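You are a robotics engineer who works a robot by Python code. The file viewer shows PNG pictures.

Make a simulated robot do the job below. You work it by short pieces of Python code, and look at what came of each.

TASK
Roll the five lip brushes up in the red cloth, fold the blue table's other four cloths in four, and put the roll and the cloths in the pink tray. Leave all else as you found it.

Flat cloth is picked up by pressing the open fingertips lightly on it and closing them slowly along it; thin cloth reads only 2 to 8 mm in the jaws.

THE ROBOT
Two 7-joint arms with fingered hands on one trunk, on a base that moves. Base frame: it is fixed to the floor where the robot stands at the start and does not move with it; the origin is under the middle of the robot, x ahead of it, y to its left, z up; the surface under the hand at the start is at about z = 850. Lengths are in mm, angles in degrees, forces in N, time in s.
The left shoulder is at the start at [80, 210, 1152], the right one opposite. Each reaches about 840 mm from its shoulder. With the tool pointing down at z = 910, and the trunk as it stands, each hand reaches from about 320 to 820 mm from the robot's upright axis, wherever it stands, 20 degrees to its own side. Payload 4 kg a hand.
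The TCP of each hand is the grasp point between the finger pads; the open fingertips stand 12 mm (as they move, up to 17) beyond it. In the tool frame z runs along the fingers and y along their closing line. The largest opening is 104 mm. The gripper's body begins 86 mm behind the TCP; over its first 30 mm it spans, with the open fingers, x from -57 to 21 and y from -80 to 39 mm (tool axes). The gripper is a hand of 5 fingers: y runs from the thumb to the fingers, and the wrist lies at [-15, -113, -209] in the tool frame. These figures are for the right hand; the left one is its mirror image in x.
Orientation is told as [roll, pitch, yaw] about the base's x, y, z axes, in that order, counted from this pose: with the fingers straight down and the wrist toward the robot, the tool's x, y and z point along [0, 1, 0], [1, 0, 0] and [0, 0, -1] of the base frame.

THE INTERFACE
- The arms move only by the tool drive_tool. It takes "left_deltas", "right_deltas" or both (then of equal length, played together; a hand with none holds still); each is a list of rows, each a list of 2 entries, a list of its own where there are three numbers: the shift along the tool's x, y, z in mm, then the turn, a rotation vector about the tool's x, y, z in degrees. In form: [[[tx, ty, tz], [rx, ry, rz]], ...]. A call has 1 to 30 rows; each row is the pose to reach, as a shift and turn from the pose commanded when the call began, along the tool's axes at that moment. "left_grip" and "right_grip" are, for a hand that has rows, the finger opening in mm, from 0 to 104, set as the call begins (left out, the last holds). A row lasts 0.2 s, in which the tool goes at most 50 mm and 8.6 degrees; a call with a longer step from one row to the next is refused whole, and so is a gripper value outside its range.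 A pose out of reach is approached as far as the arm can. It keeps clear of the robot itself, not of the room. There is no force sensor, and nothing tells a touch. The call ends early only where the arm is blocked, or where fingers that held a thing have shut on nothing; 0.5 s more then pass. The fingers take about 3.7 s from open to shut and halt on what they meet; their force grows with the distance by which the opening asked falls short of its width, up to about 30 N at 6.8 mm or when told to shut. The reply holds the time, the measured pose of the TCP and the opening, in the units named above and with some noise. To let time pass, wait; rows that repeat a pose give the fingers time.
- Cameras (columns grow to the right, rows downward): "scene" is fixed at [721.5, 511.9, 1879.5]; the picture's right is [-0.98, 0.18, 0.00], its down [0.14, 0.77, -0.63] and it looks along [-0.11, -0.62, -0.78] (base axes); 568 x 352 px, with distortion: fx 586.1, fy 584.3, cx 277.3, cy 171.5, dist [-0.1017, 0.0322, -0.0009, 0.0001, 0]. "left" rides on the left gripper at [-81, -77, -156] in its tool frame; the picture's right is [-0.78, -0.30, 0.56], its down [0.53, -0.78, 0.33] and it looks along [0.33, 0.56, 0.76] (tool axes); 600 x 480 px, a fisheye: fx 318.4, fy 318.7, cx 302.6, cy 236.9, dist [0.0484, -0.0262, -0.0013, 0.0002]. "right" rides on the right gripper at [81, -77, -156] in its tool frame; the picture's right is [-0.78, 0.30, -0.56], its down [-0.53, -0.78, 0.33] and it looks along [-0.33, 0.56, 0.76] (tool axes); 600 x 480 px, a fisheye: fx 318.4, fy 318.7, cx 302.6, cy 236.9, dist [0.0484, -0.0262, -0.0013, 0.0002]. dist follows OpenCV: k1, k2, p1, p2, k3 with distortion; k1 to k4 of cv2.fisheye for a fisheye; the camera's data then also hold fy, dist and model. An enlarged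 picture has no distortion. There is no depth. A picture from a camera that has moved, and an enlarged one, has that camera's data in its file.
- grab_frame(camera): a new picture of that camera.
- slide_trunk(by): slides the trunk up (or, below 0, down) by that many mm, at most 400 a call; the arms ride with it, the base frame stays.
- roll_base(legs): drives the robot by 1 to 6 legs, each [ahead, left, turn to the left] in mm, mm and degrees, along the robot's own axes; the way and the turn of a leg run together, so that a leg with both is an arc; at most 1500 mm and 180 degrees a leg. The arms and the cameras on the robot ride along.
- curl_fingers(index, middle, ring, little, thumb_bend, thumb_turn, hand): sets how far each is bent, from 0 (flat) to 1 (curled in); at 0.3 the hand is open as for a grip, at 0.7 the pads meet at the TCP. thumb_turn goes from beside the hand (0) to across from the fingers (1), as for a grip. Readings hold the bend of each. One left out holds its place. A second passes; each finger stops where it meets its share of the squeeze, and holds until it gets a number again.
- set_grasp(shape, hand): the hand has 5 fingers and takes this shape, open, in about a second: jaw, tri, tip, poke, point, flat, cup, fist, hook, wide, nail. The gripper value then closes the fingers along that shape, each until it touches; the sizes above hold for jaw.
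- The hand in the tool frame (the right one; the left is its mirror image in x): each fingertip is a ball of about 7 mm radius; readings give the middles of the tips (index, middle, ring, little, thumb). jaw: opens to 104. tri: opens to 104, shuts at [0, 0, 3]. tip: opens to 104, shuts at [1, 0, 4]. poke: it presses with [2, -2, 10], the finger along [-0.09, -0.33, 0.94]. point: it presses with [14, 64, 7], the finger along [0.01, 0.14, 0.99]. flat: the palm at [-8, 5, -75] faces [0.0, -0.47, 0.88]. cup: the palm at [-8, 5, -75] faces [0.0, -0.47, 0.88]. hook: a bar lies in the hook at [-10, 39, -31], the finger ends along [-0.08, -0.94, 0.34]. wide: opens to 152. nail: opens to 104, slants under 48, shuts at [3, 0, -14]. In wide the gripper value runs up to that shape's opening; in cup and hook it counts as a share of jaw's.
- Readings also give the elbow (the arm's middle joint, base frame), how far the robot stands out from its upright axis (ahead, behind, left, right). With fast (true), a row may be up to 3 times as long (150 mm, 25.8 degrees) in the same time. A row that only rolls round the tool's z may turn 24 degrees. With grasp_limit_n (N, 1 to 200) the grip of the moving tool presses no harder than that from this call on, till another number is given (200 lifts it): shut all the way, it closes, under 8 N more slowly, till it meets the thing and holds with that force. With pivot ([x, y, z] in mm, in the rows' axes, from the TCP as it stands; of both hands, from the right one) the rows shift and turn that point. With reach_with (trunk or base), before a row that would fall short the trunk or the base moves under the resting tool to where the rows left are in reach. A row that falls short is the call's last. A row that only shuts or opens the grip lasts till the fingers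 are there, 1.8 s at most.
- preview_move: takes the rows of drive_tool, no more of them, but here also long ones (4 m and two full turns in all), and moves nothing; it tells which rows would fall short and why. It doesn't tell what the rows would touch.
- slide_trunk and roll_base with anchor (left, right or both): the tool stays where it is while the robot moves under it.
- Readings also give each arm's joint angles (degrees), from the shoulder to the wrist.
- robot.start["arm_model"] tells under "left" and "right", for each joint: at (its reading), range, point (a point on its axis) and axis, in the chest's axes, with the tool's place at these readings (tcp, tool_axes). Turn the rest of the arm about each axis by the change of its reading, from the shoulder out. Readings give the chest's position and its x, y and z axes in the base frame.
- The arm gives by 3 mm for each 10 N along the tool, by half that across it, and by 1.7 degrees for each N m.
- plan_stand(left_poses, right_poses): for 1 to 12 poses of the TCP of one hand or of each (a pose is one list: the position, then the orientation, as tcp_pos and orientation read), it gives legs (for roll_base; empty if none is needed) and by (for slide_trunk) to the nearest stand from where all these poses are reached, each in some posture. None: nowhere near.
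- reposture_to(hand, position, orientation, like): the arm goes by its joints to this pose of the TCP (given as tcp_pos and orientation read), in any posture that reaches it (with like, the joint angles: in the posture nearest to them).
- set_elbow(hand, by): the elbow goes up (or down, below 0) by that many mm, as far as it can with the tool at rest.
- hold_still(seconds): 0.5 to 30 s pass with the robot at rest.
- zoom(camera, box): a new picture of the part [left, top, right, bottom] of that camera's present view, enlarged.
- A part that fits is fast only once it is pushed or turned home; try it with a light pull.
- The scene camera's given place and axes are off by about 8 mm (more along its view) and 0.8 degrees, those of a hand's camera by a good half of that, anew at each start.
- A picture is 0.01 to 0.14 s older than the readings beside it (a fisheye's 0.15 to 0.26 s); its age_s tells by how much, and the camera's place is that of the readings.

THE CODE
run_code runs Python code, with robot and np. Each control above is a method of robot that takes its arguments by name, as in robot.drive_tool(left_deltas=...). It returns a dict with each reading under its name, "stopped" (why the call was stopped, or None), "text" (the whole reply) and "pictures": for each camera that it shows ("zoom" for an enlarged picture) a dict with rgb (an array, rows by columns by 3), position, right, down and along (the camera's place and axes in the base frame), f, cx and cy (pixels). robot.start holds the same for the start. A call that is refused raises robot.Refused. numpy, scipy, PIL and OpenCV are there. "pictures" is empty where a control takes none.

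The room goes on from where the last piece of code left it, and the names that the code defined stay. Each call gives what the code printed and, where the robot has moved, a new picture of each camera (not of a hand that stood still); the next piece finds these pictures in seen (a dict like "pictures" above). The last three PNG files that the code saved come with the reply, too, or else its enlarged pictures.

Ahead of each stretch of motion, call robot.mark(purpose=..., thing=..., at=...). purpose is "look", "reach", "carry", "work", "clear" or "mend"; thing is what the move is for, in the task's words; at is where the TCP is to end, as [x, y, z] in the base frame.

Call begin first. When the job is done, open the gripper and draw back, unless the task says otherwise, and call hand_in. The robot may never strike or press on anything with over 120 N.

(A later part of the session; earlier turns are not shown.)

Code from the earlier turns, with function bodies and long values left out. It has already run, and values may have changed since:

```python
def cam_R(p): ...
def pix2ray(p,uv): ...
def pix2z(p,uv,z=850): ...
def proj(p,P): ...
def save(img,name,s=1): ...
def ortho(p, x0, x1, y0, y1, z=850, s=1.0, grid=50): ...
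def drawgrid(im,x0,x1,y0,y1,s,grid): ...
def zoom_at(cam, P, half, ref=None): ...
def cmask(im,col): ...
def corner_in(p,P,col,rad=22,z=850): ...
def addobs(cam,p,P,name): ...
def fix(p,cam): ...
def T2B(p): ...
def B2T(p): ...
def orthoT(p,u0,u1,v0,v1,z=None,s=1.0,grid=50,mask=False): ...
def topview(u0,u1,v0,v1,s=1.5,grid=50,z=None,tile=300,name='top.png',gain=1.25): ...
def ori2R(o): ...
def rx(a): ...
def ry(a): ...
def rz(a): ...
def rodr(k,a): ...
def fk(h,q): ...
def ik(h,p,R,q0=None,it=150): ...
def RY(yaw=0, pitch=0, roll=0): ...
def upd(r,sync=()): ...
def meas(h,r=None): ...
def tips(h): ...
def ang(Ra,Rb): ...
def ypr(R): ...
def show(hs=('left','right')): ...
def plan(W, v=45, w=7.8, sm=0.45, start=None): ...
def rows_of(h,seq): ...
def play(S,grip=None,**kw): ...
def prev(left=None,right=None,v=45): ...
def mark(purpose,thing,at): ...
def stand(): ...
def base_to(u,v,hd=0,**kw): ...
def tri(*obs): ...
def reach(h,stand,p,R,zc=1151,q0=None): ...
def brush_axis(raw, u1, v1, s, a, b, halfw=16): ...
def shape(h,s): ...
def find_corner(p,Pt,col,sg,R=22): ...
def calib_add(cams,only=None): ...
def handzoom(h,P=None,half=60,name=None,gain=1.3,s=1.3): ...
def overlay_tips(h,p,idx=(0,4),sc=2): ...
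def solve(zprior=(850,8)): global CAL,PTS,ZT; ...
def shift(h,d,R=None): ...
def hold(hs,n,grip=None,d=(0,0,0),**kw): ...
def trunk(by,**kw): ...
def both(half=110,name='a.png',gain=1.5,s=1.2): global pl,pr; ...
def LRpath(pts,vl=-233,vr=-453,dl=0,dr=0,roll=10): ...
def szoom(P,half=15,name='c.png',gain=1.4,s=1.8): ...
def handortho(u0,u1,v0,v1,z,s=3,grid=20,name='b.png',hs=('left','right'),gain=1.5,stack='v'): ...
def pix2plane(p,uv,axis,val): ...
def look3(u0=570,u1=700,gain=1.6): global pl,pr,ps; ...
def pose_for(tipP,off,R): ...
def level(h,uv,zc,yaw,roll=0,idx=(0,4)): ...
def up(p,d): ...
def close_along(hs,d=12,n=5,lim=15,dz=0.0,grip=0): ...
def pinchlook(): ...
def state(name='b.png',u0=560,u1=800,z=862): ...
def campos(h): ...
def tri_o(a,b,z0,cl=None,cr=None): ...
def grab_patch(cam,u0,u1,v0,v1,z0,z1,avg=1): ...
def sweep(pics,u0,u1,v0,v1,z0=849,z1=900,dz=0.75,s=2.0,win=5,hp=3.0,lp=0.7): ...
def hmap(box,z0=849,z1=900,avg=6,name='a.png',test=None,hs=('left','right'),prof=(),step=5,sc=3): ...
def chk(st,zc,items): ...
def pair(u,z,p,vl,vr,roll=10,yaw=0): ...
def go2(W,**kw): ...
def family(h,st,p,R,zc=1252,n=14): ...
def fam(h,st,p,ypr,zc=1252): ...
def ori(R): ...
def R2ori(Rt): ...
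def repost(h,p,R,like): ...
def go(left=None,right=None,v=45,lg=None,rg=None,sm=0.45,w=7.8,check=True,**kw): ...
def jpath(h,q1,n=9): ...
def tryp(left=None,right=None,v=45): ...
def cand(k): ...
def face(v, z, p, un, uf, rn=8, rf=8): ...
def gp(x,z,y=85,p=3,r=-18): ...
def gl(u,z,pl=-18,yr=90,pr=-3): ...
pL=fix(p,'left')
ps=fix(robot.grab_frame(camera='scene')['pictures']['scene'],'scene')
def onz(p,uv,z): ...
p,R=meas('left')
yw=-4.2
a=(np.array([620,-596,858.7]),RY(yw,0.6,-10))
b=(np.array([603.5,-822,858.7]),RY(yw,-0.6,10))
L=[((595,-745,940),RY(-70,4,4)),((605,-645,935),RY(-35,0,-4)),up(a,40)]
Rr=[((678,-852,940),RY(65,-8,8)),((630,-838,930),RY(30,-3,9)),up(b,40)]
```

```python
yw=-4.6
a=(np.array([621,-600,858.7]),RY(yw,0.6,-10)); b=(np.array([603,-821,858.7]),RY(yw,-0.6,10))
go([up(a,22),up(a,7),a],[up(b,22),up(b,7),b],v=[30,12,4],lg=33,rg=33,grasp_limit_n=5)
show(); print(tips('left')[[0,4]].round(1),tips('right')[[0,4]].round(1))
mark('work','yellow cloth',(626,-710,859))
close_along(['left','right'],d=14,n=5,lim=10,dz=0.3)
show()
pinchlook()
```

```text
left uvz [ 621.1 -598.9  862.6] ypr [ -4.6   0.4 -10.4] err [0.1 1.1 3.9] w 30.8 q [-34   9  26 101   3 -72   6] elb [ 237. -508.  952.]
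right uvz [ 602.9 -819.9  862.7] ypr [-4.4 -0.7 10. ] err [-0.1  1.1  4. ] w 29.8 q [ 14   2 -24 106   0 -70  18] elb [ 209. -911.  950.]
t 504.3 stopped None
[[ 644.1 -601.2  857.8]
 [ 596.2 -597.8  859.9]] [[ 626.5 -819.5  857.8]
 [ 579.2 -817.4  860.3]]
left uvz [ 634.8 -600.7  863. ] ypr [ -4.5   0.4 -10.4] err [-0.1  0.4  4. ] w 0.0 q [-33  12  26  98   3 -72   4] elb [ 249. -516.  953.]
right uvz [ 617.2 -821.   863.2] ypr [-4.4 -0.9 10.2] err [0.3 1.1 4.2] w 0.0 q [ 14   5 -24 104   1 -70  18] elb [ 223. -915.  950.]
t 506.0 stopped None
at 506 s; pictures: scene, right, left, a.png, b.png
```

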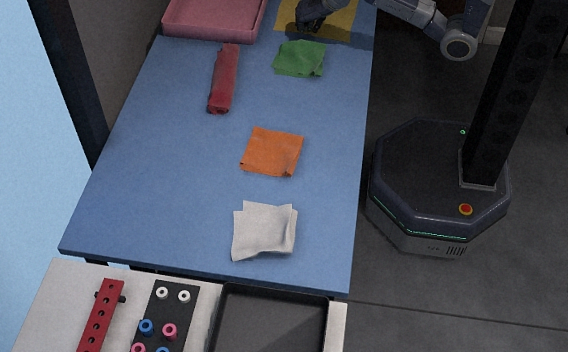

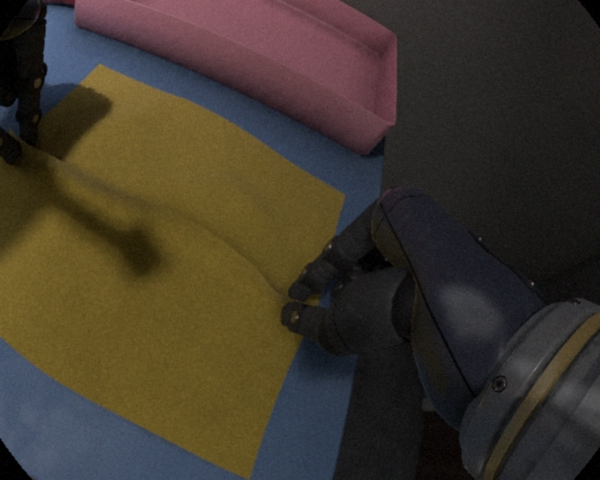

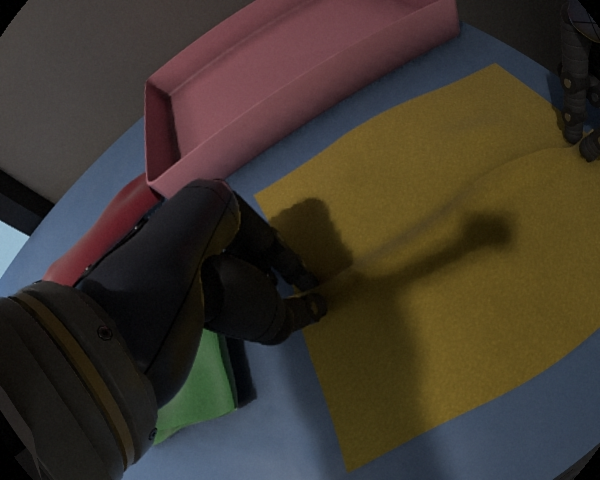

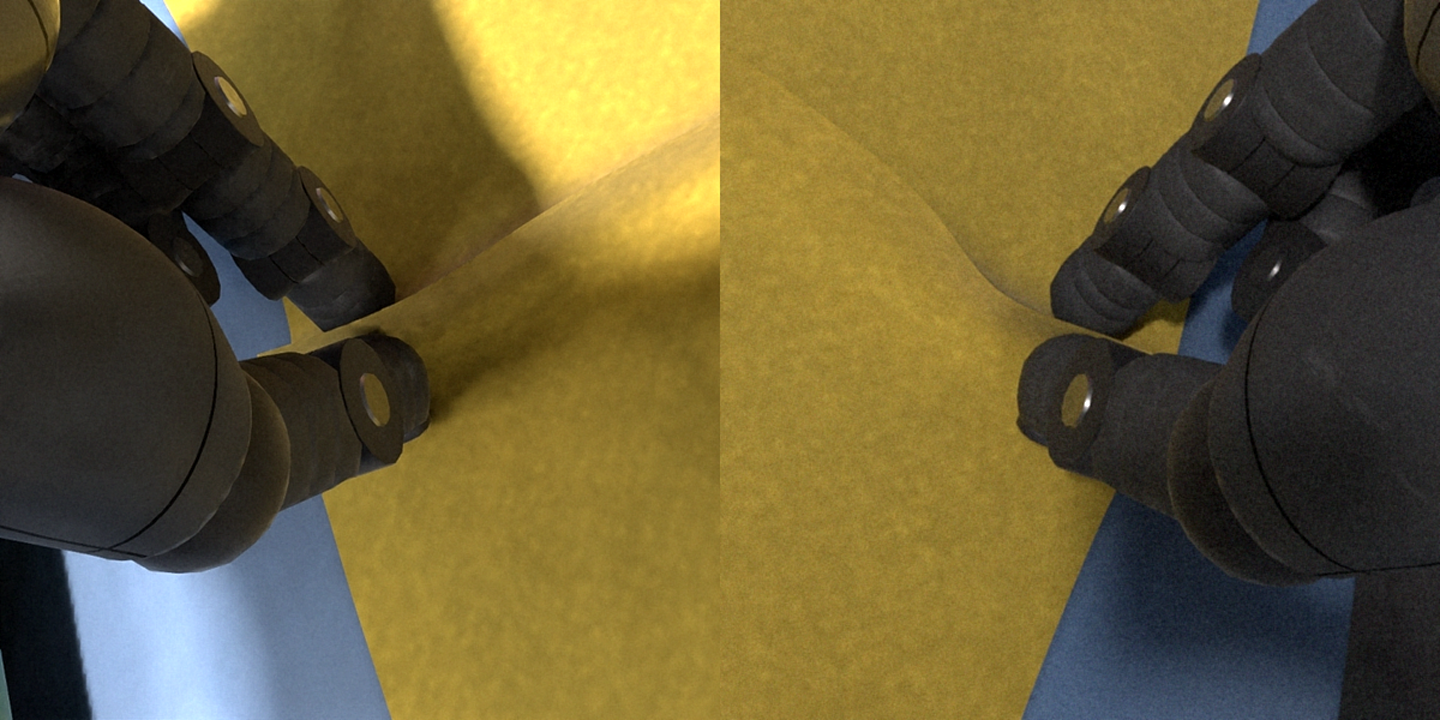

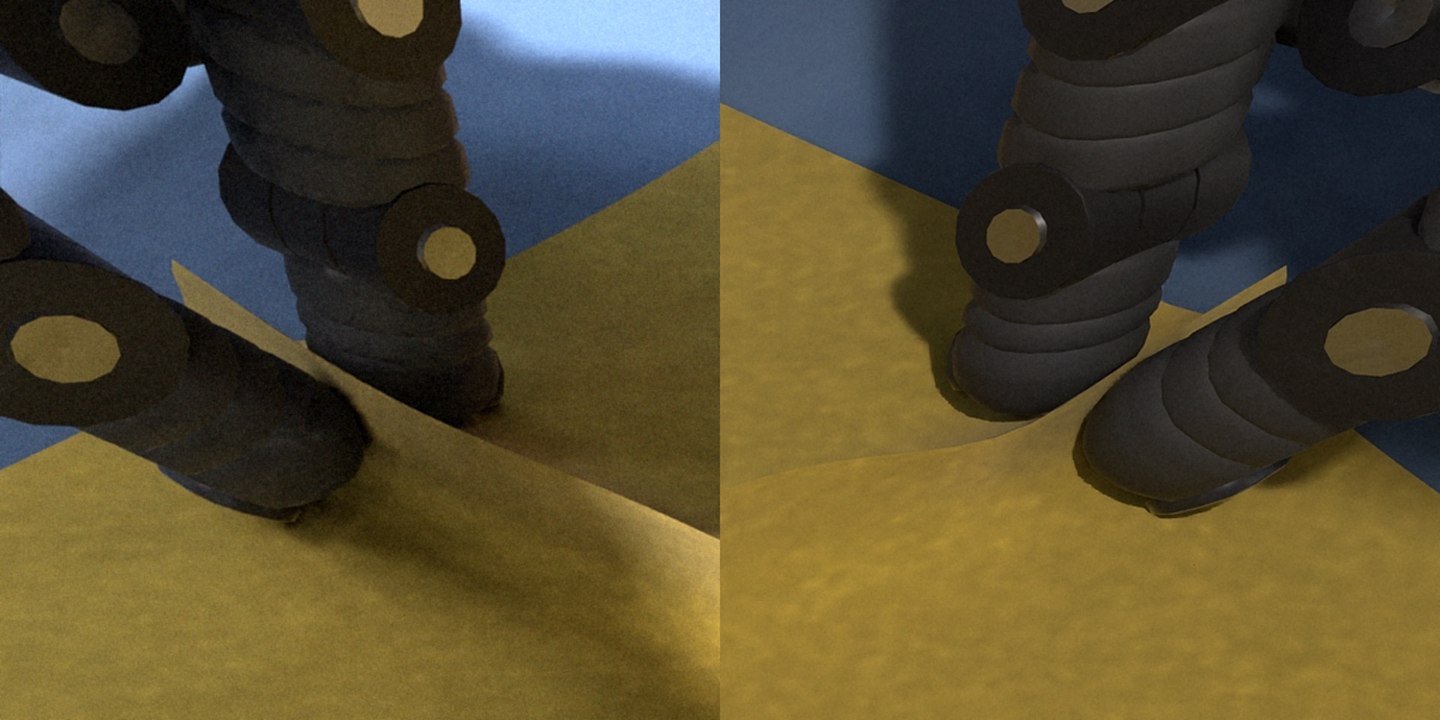

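```python
mark('work','yellow cloth',(745,-710,990))
go([shift('left',(2,0,12)),shift('left',(10,0,36),RY(-4,-3,-10))],[shift('right',(2,0,12)),shift('right',(12,0,36),RY(-4,-4,10))],v=[5,12])
show()
pinchlook()
```

```text
left uvz [ 644.9 -599.6  894.9] ypr [ -4.2  -2.9 -10. ] err [-0.1  1.5 -0.1] w 0.0 q [-35  14  29 102   1 -73   3] elb [ 257. -524.  955.]
right uvz [ 629.  -820.3  895.9] ypr [-3.9 -3.9  9.6] err [0.1 1.8 0.9] w 0.0 q [ 13   8 -24 107   0 -72  19] elb [ 237. -918.  951.]
t 507.7 stopped None
at 508 s; pictures: scene, right, left, a.png, b.png
```

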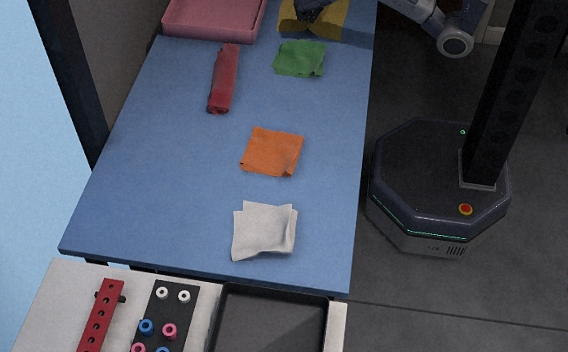

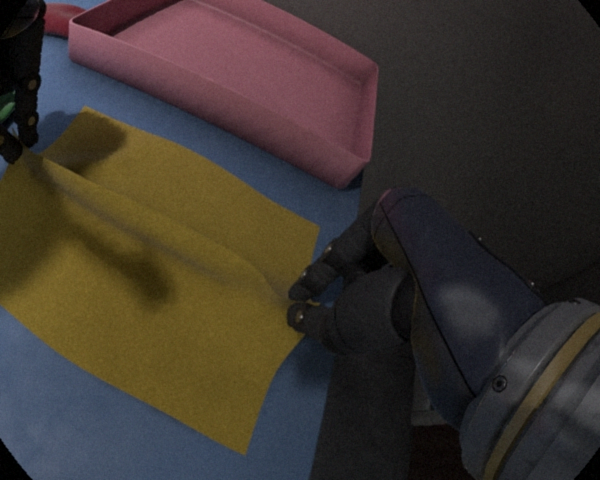

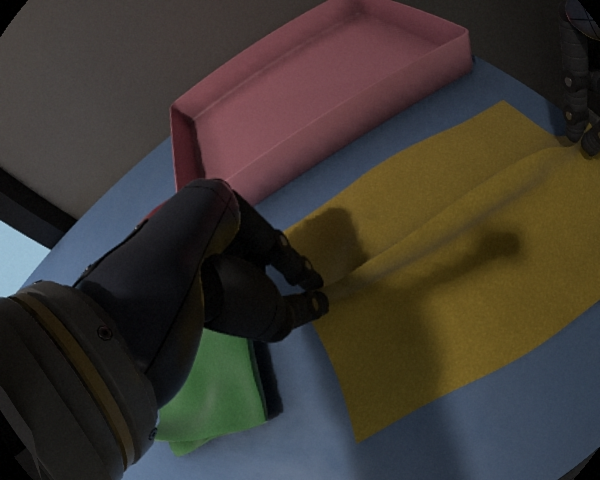

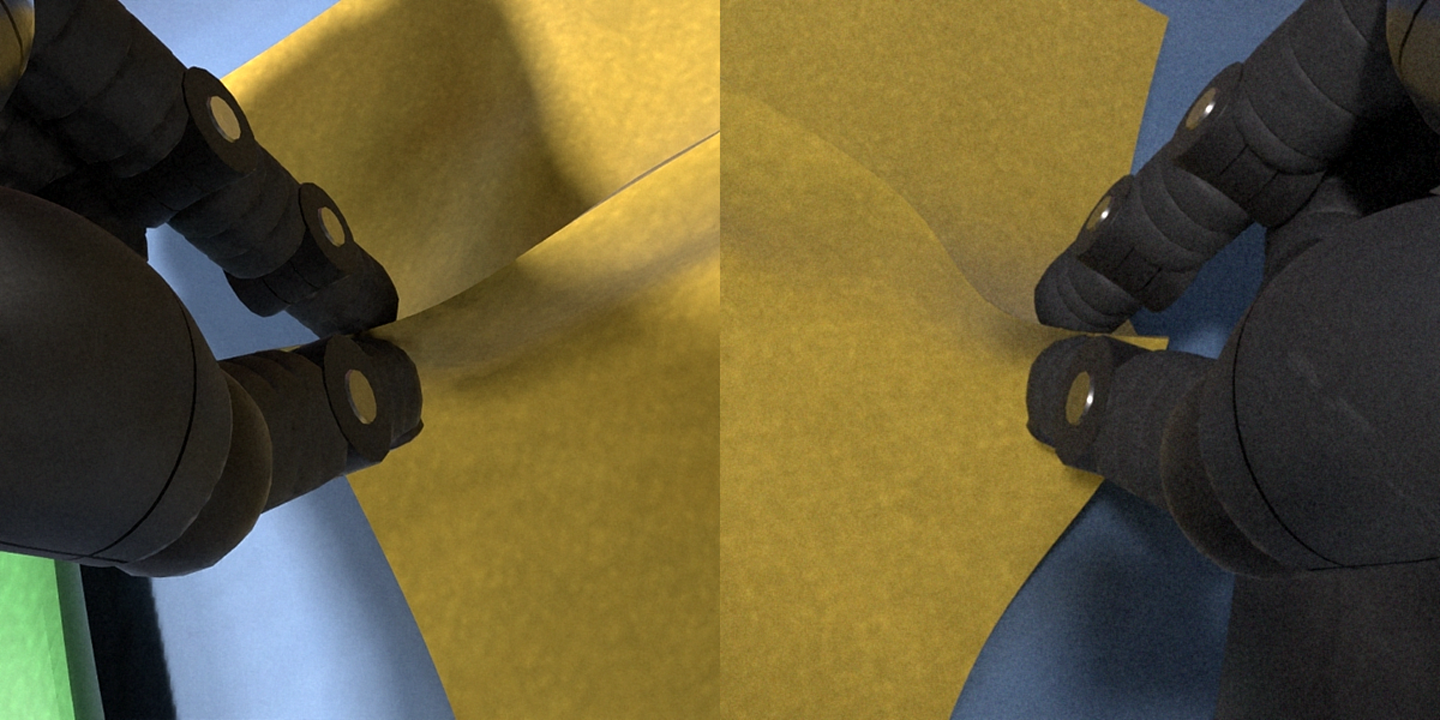

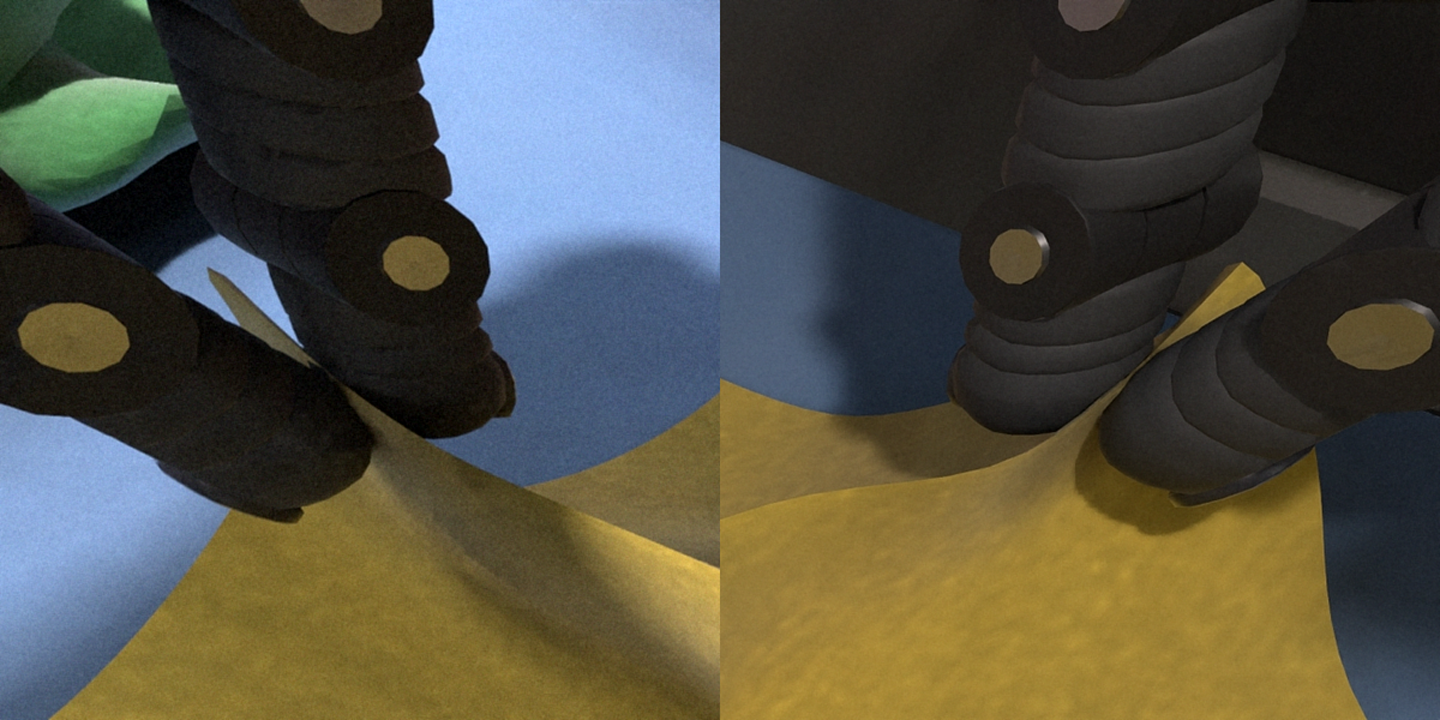

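```python
vl,vr=-597,-819.5
L=[((680,-599,945),RY(-2,-10,-10)),((738,vl,990),RY(0,-20,-10))]
Rr=[((672,-821,945),RY(-2,-11,10)),((738,vr,990),RY(0,-21,10))]
go(L,Rr,v=[16,16])
show()
both(170,gain=2)
szoom([(700,-580,850),(780,-580,850),(738,-600,900)],25,name='c.png',gain=1.8)
```

```text
left uvz [ 738.  -595.5  989.4] ypr [  0.1 -20.1 -10.2] err [-0.   1.5 -0.6] w 0.0 q [-31  26  27  98  -4 -64   1] elb [ 311. -552.  972.]
right uvz [ 737.8 -817.5  990.1] ypr [  0.2 -21.1   9.9] err [-0.2  2.   0.1] w 0.0 q [ 14  24 -25  99   6 -62  17] elb [ 319. -938.  969.]
t 510.4 stopped None
at 511 s; pictures: scene, right, left, a.png, c.png
```

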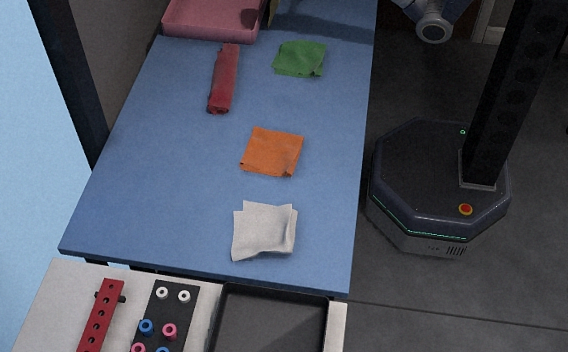

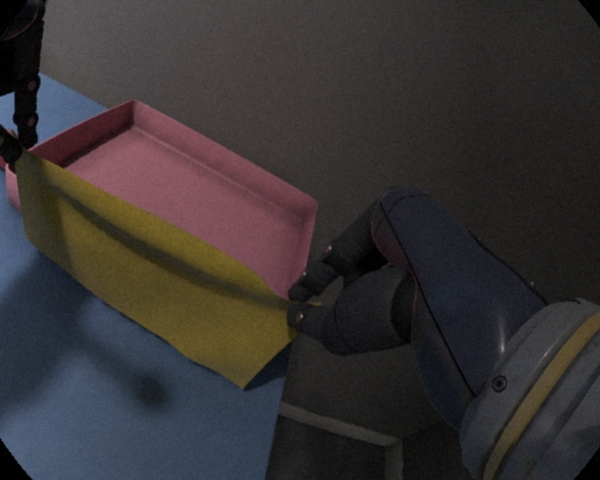

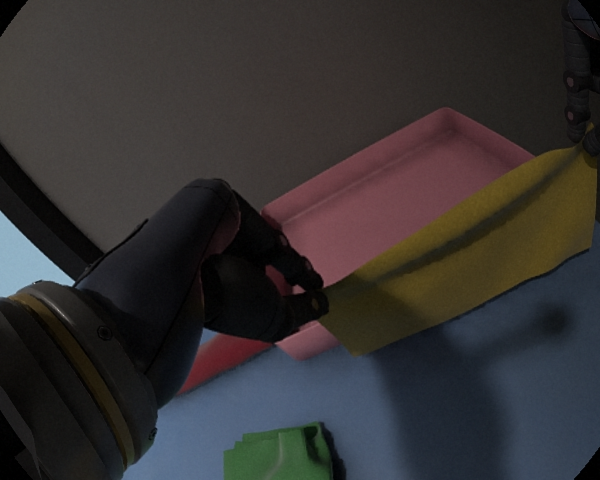

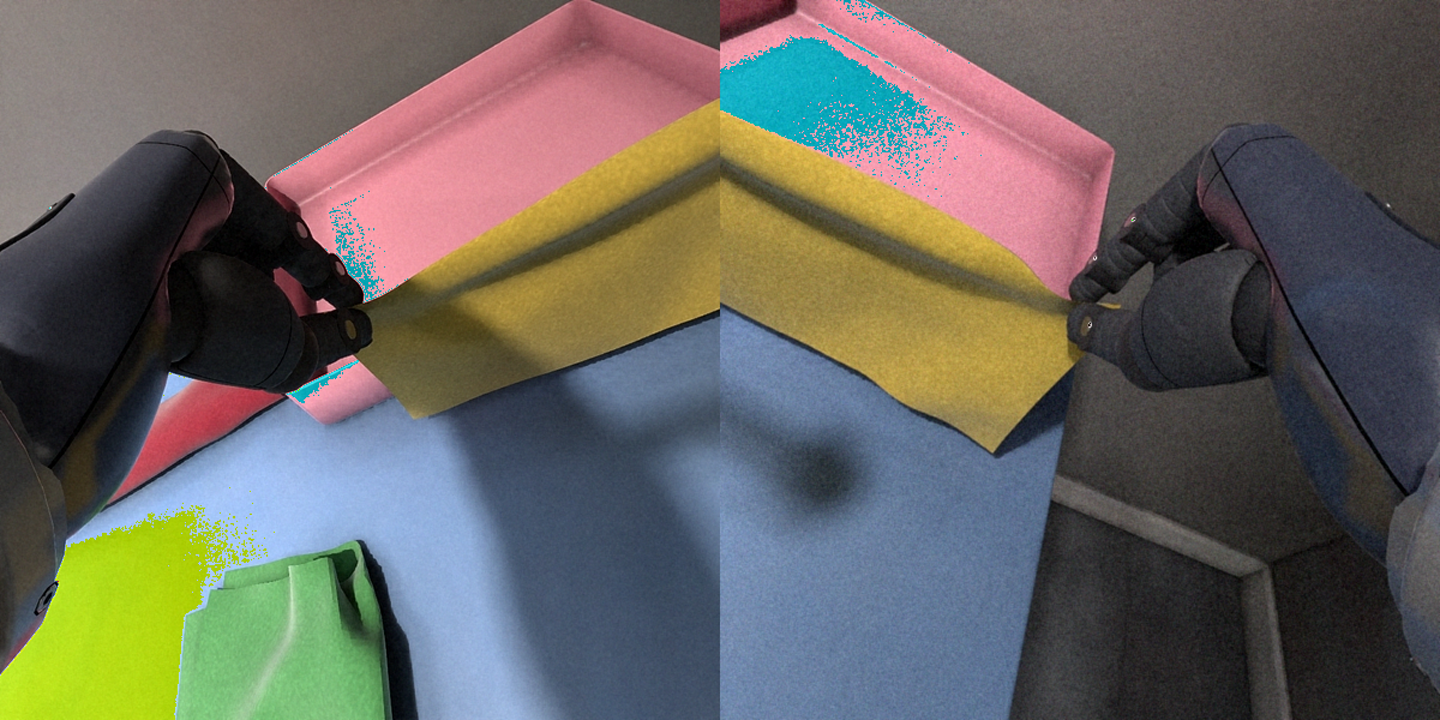

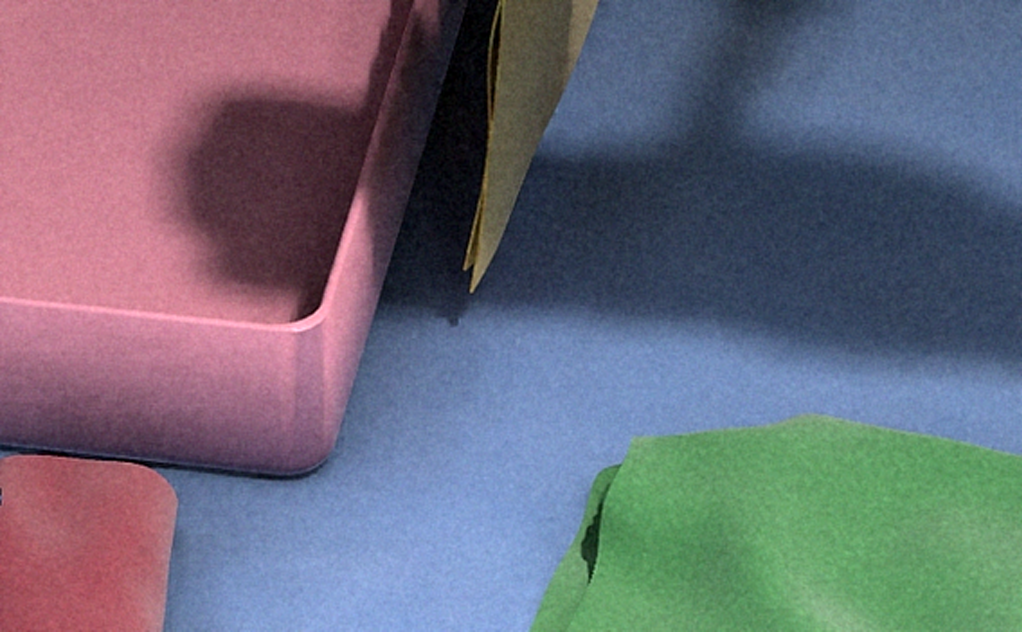

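```python
mark('work','yellow cloth',(590,-708,874))
go2([pair(708,986,-26,vl,vr),pair(676,960,-30,vl,vr),pair(641,924,-30,vl,vr),pair(608,892,-28,vl,vr),pair(590,874,-25,vl,vr)],v=[18,18,16,14,10])
show()
both(170,gain=1.9)
handortho(540,780,-870,-540,853,s=2.2,grid=20,gain=1.9,stack='h')
```

```text
left uvz [ 589.9 -596.   874.3] ypr [  0.1 -25.  -10.2] err [-0.1  1.   0.3] w 0.0 q [-41 -18  17 111 -20 -35  40] elb [ 131. -416.  971.]
right uvz [ 589.6 -817.9  874.8] ypr [  0.2 -25.8   9.7] err [-0.4  1.6  0.8] w 0.0 q [ 15 -20 -19 112   5 -30  -4] elb [ 100. -879.  975.]
t 514.1 stopped None
at 514 s; pictures: scene, right, left, a.png, b.png
```

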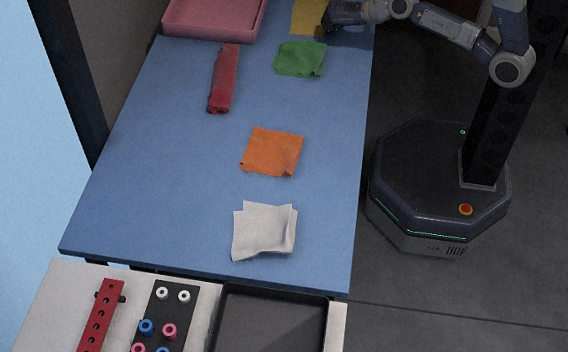

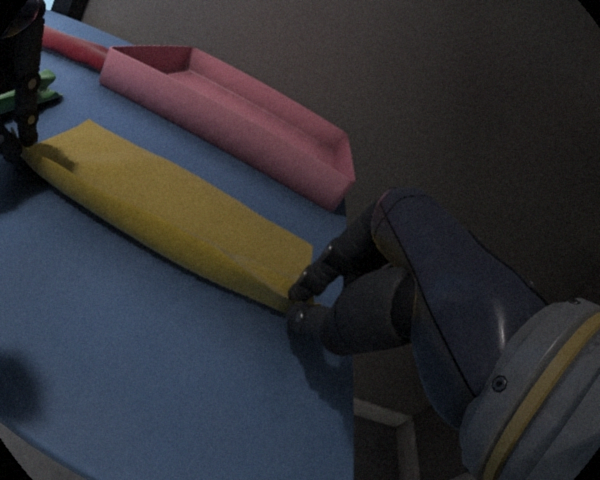

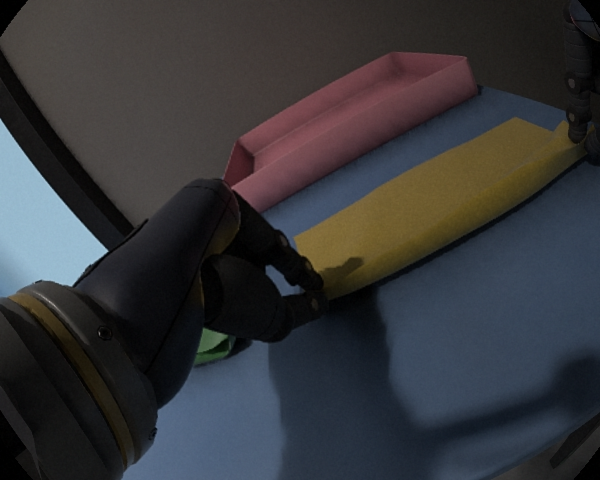

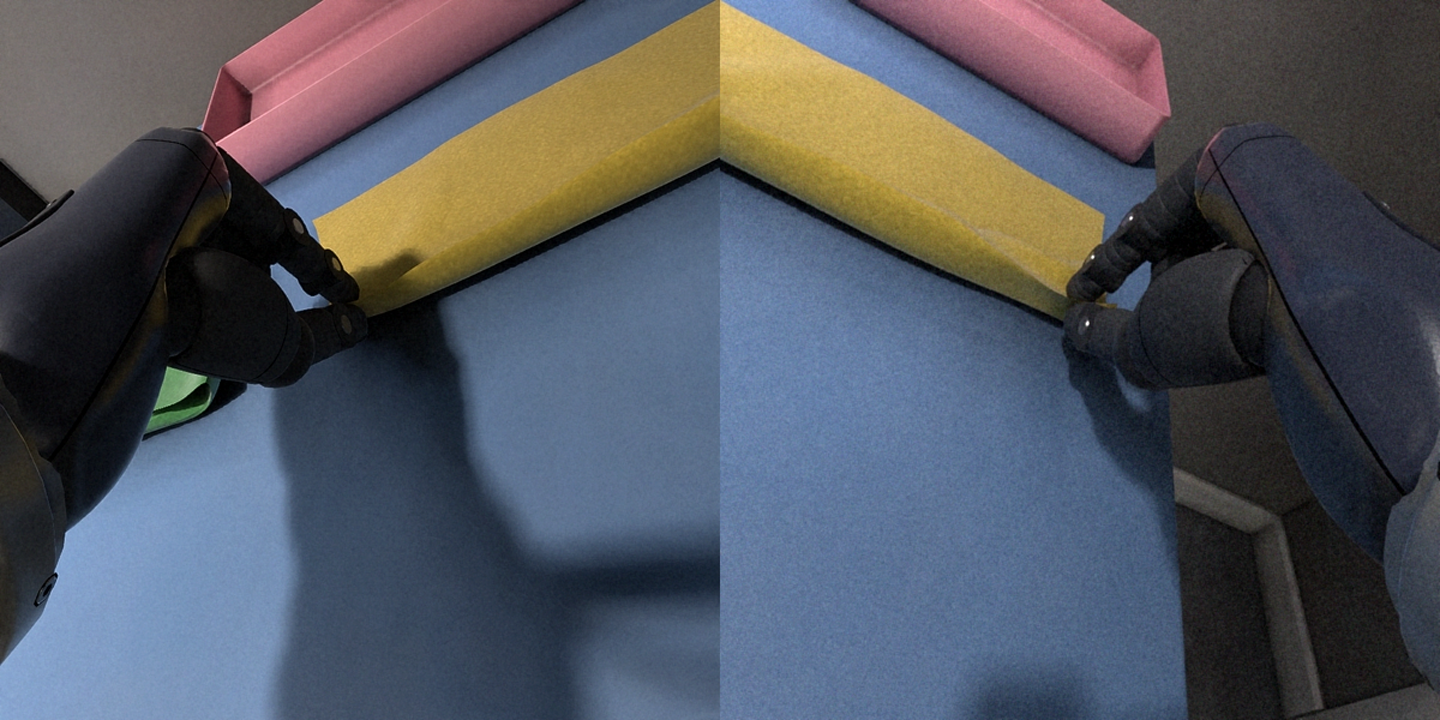

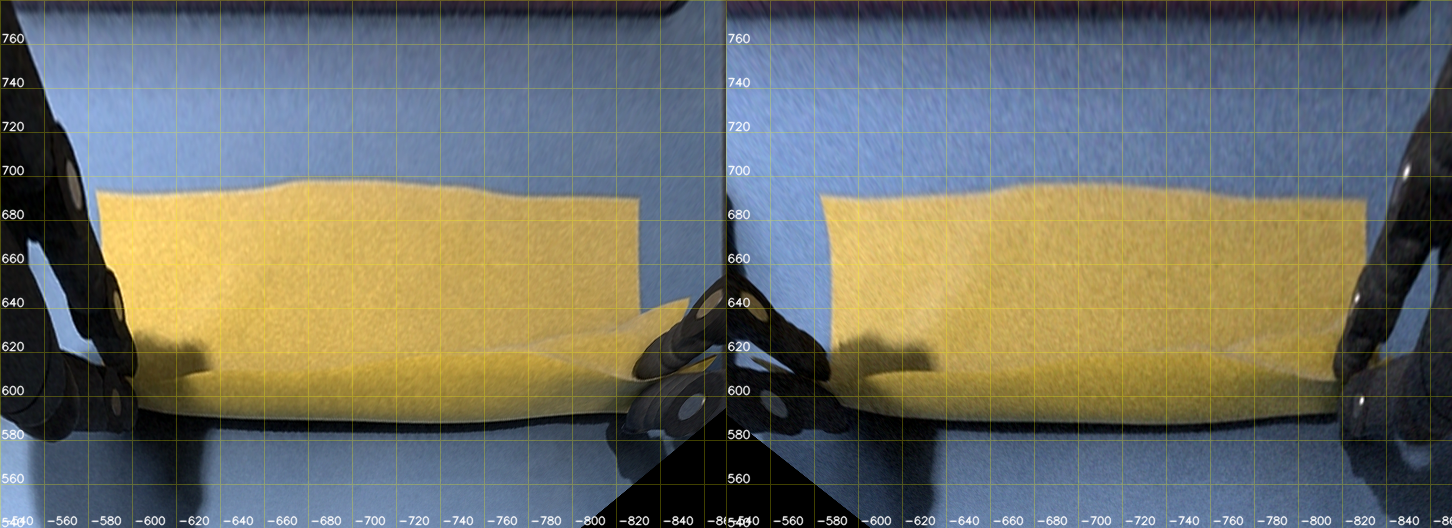

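```python
c=-707
go2([pair(579,870,-22,vl,vr)],v=6)
mark('clear','yellow cloth',(553,-708,887))
hold(['left','right'],4,30,d=(-12,0,3),grasp_limit_n=200)
L=[shift('left',(-10,0,16)),((575,c+112,930),RY(-25,-12,-6)),((590,c+75,935),RY(-62,-4,2)),((594,c,925),RY(-90,0,8))]
Rr=[shift('right',(-10,0,16)),((615,c-112,935),RY(25,-12,8)),((675,c-75,940),RY(62,-4,8)),((682,c,925),RY(90,0,8))]
print(tryp(L,Rr))
mark('reach','yellow cloth',(638,c,925))
go(L,Rr,v=40,lg=40,rg=40)
show()
handortho(550,750,-860,-560,853,s=3,grid=20,gain=1.9)
topview(540,780,-780,-540,s=3,grid=20,gain=1.6)
```

```text
(14, 'every row is in reach')
left uvz [ 593.9 -706.   925. ] ypr [-90.   -0.2   8. ] err [-0.1  1.  -0. ] w 36.7 q [ -40   31   32   91   20 -103  -76] elb [ 318. -581.  983.]
right uvz [ 681.4 -705.3  924.7] ypr [89.9 -0.2  8. ] err [-0.6  1.7 -0.3] w 40.5 q [ -2  53 -19  50  53 -95 -65] elb [ 445. -905. 1053.]
t 519.6 stopped None
at 520 s; pictures: scene, right, left, b.png, top.png
```

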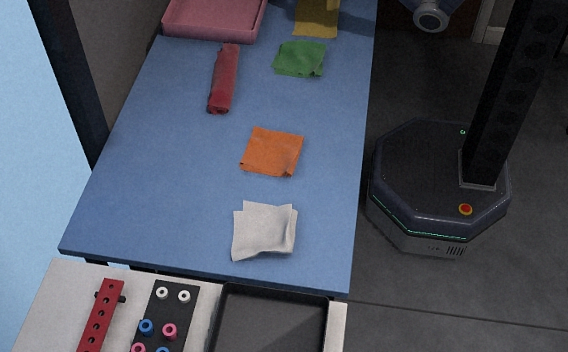

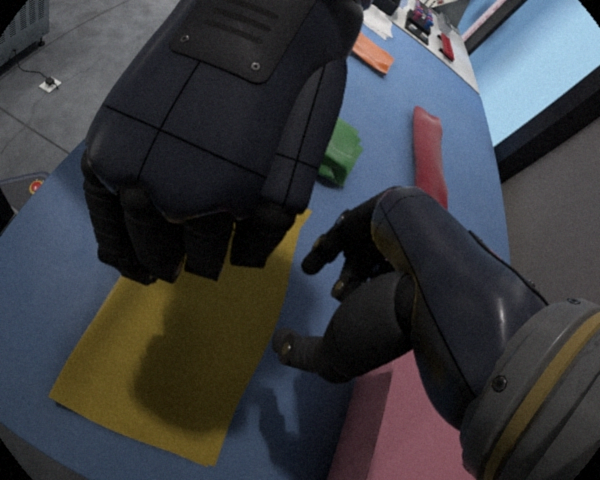

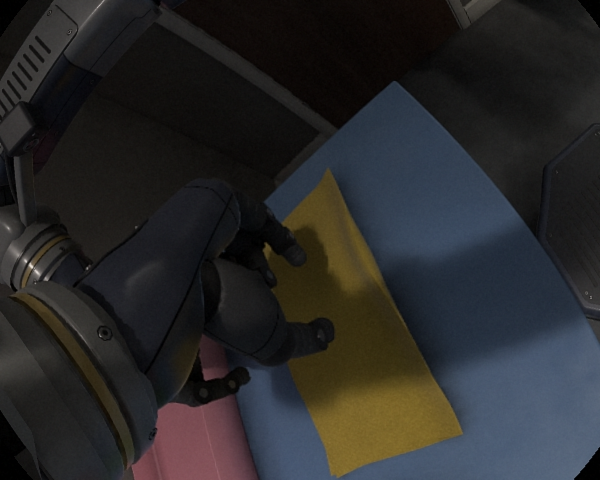

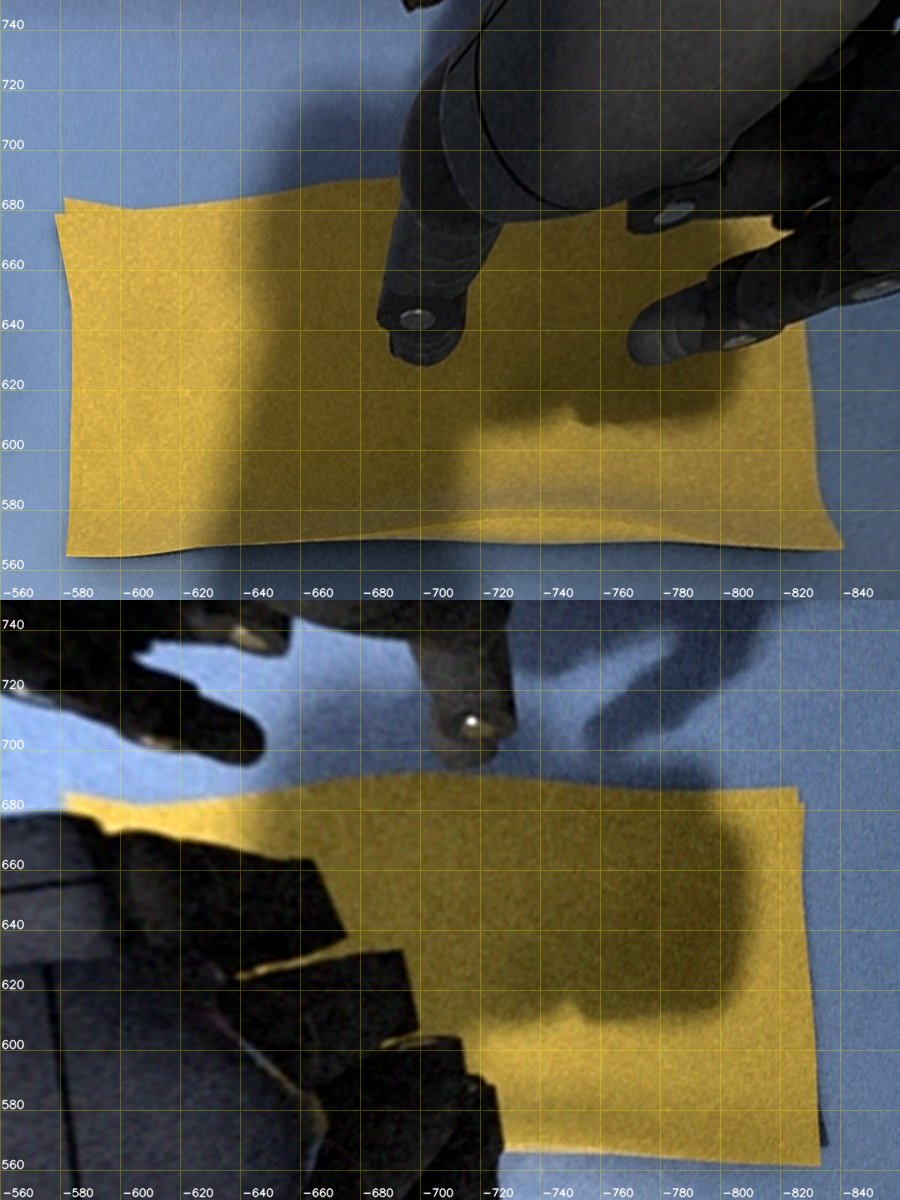

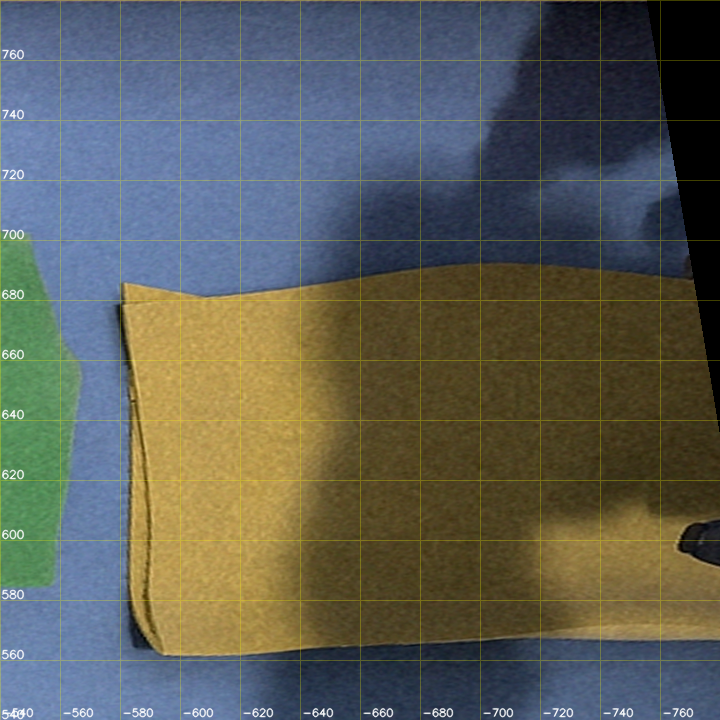

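```python
c=-707
a=(np.array([583,c,858.8]),RY(-90,0.6,8)); b=(np.array([671,c,858.8]),RY(90,-0.2,8))
mark('reach','yellow cloth',(627,c,859))
go([up(a,22),up(a,7),a],[up(b,22),up(b,7),b],v=[30,12,4],grasp_limit_n=5)
show(); print(tips('left')[[0,4]].round(1),tips('right')[[0,4]].round(1))
mark('work','yellow cloth',(627,c+12,859))
close_along(['left','right'],d={'left':-9,'right':9},n=3,lim=10,grip=24)
close_along(['left','right'],d={'left':-3,'right':3},n=3,lim=10,grip=0,dz=0.3)
show()
both(90,gain=1.9)
handortho(550,750,-860,-560,853,s=3,grid=20,gain=1.9)
```

```text
left uvz [ 582.9 -706.5  862.2] ypr [-89.9   0.2   8.4] err [-0.1  0.5  3.4] w 40.7 q [-43  23  34  88  22 -92 -79] elb [ 286. -562.  968.]
right uvz [ 670.7 -705.4  862.8] ypr [89.8 -0.3  7.8] err [-0.3  1.6  4. ] w 39.7 q [ -2  48 -19  47  52 -89 -71] elb [ 427. -906. 1034.]
t 521.2 stopped None
[[ 584.2 -731.6  859.1]
 [ 583.7 -678.8  859.6]] [[ 670.9 -678.6  858.9]
 [ 670.5 -734.3  860.4]]
left uvz [ 582.8 -695.   861.3] ypr [-89.9   0.3   8.3] err [-0.2  0.   2.2] w 12.9 q [-42  22  34  88  23 -94 -81] elb [ 284. -559.  967.]
right uvz [ 670.6 -693.6  860.8] ypr [89.8 -0.2  7.9] err [-0.4  1.4  1.7] w 15.2 q [ -3  48 -20  46  52 -88 -70] elb [ 428. -900. 1035.]
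t 523.8 stopped None
at 524 s; pictures: scene, right, left, a.png, b.png
```

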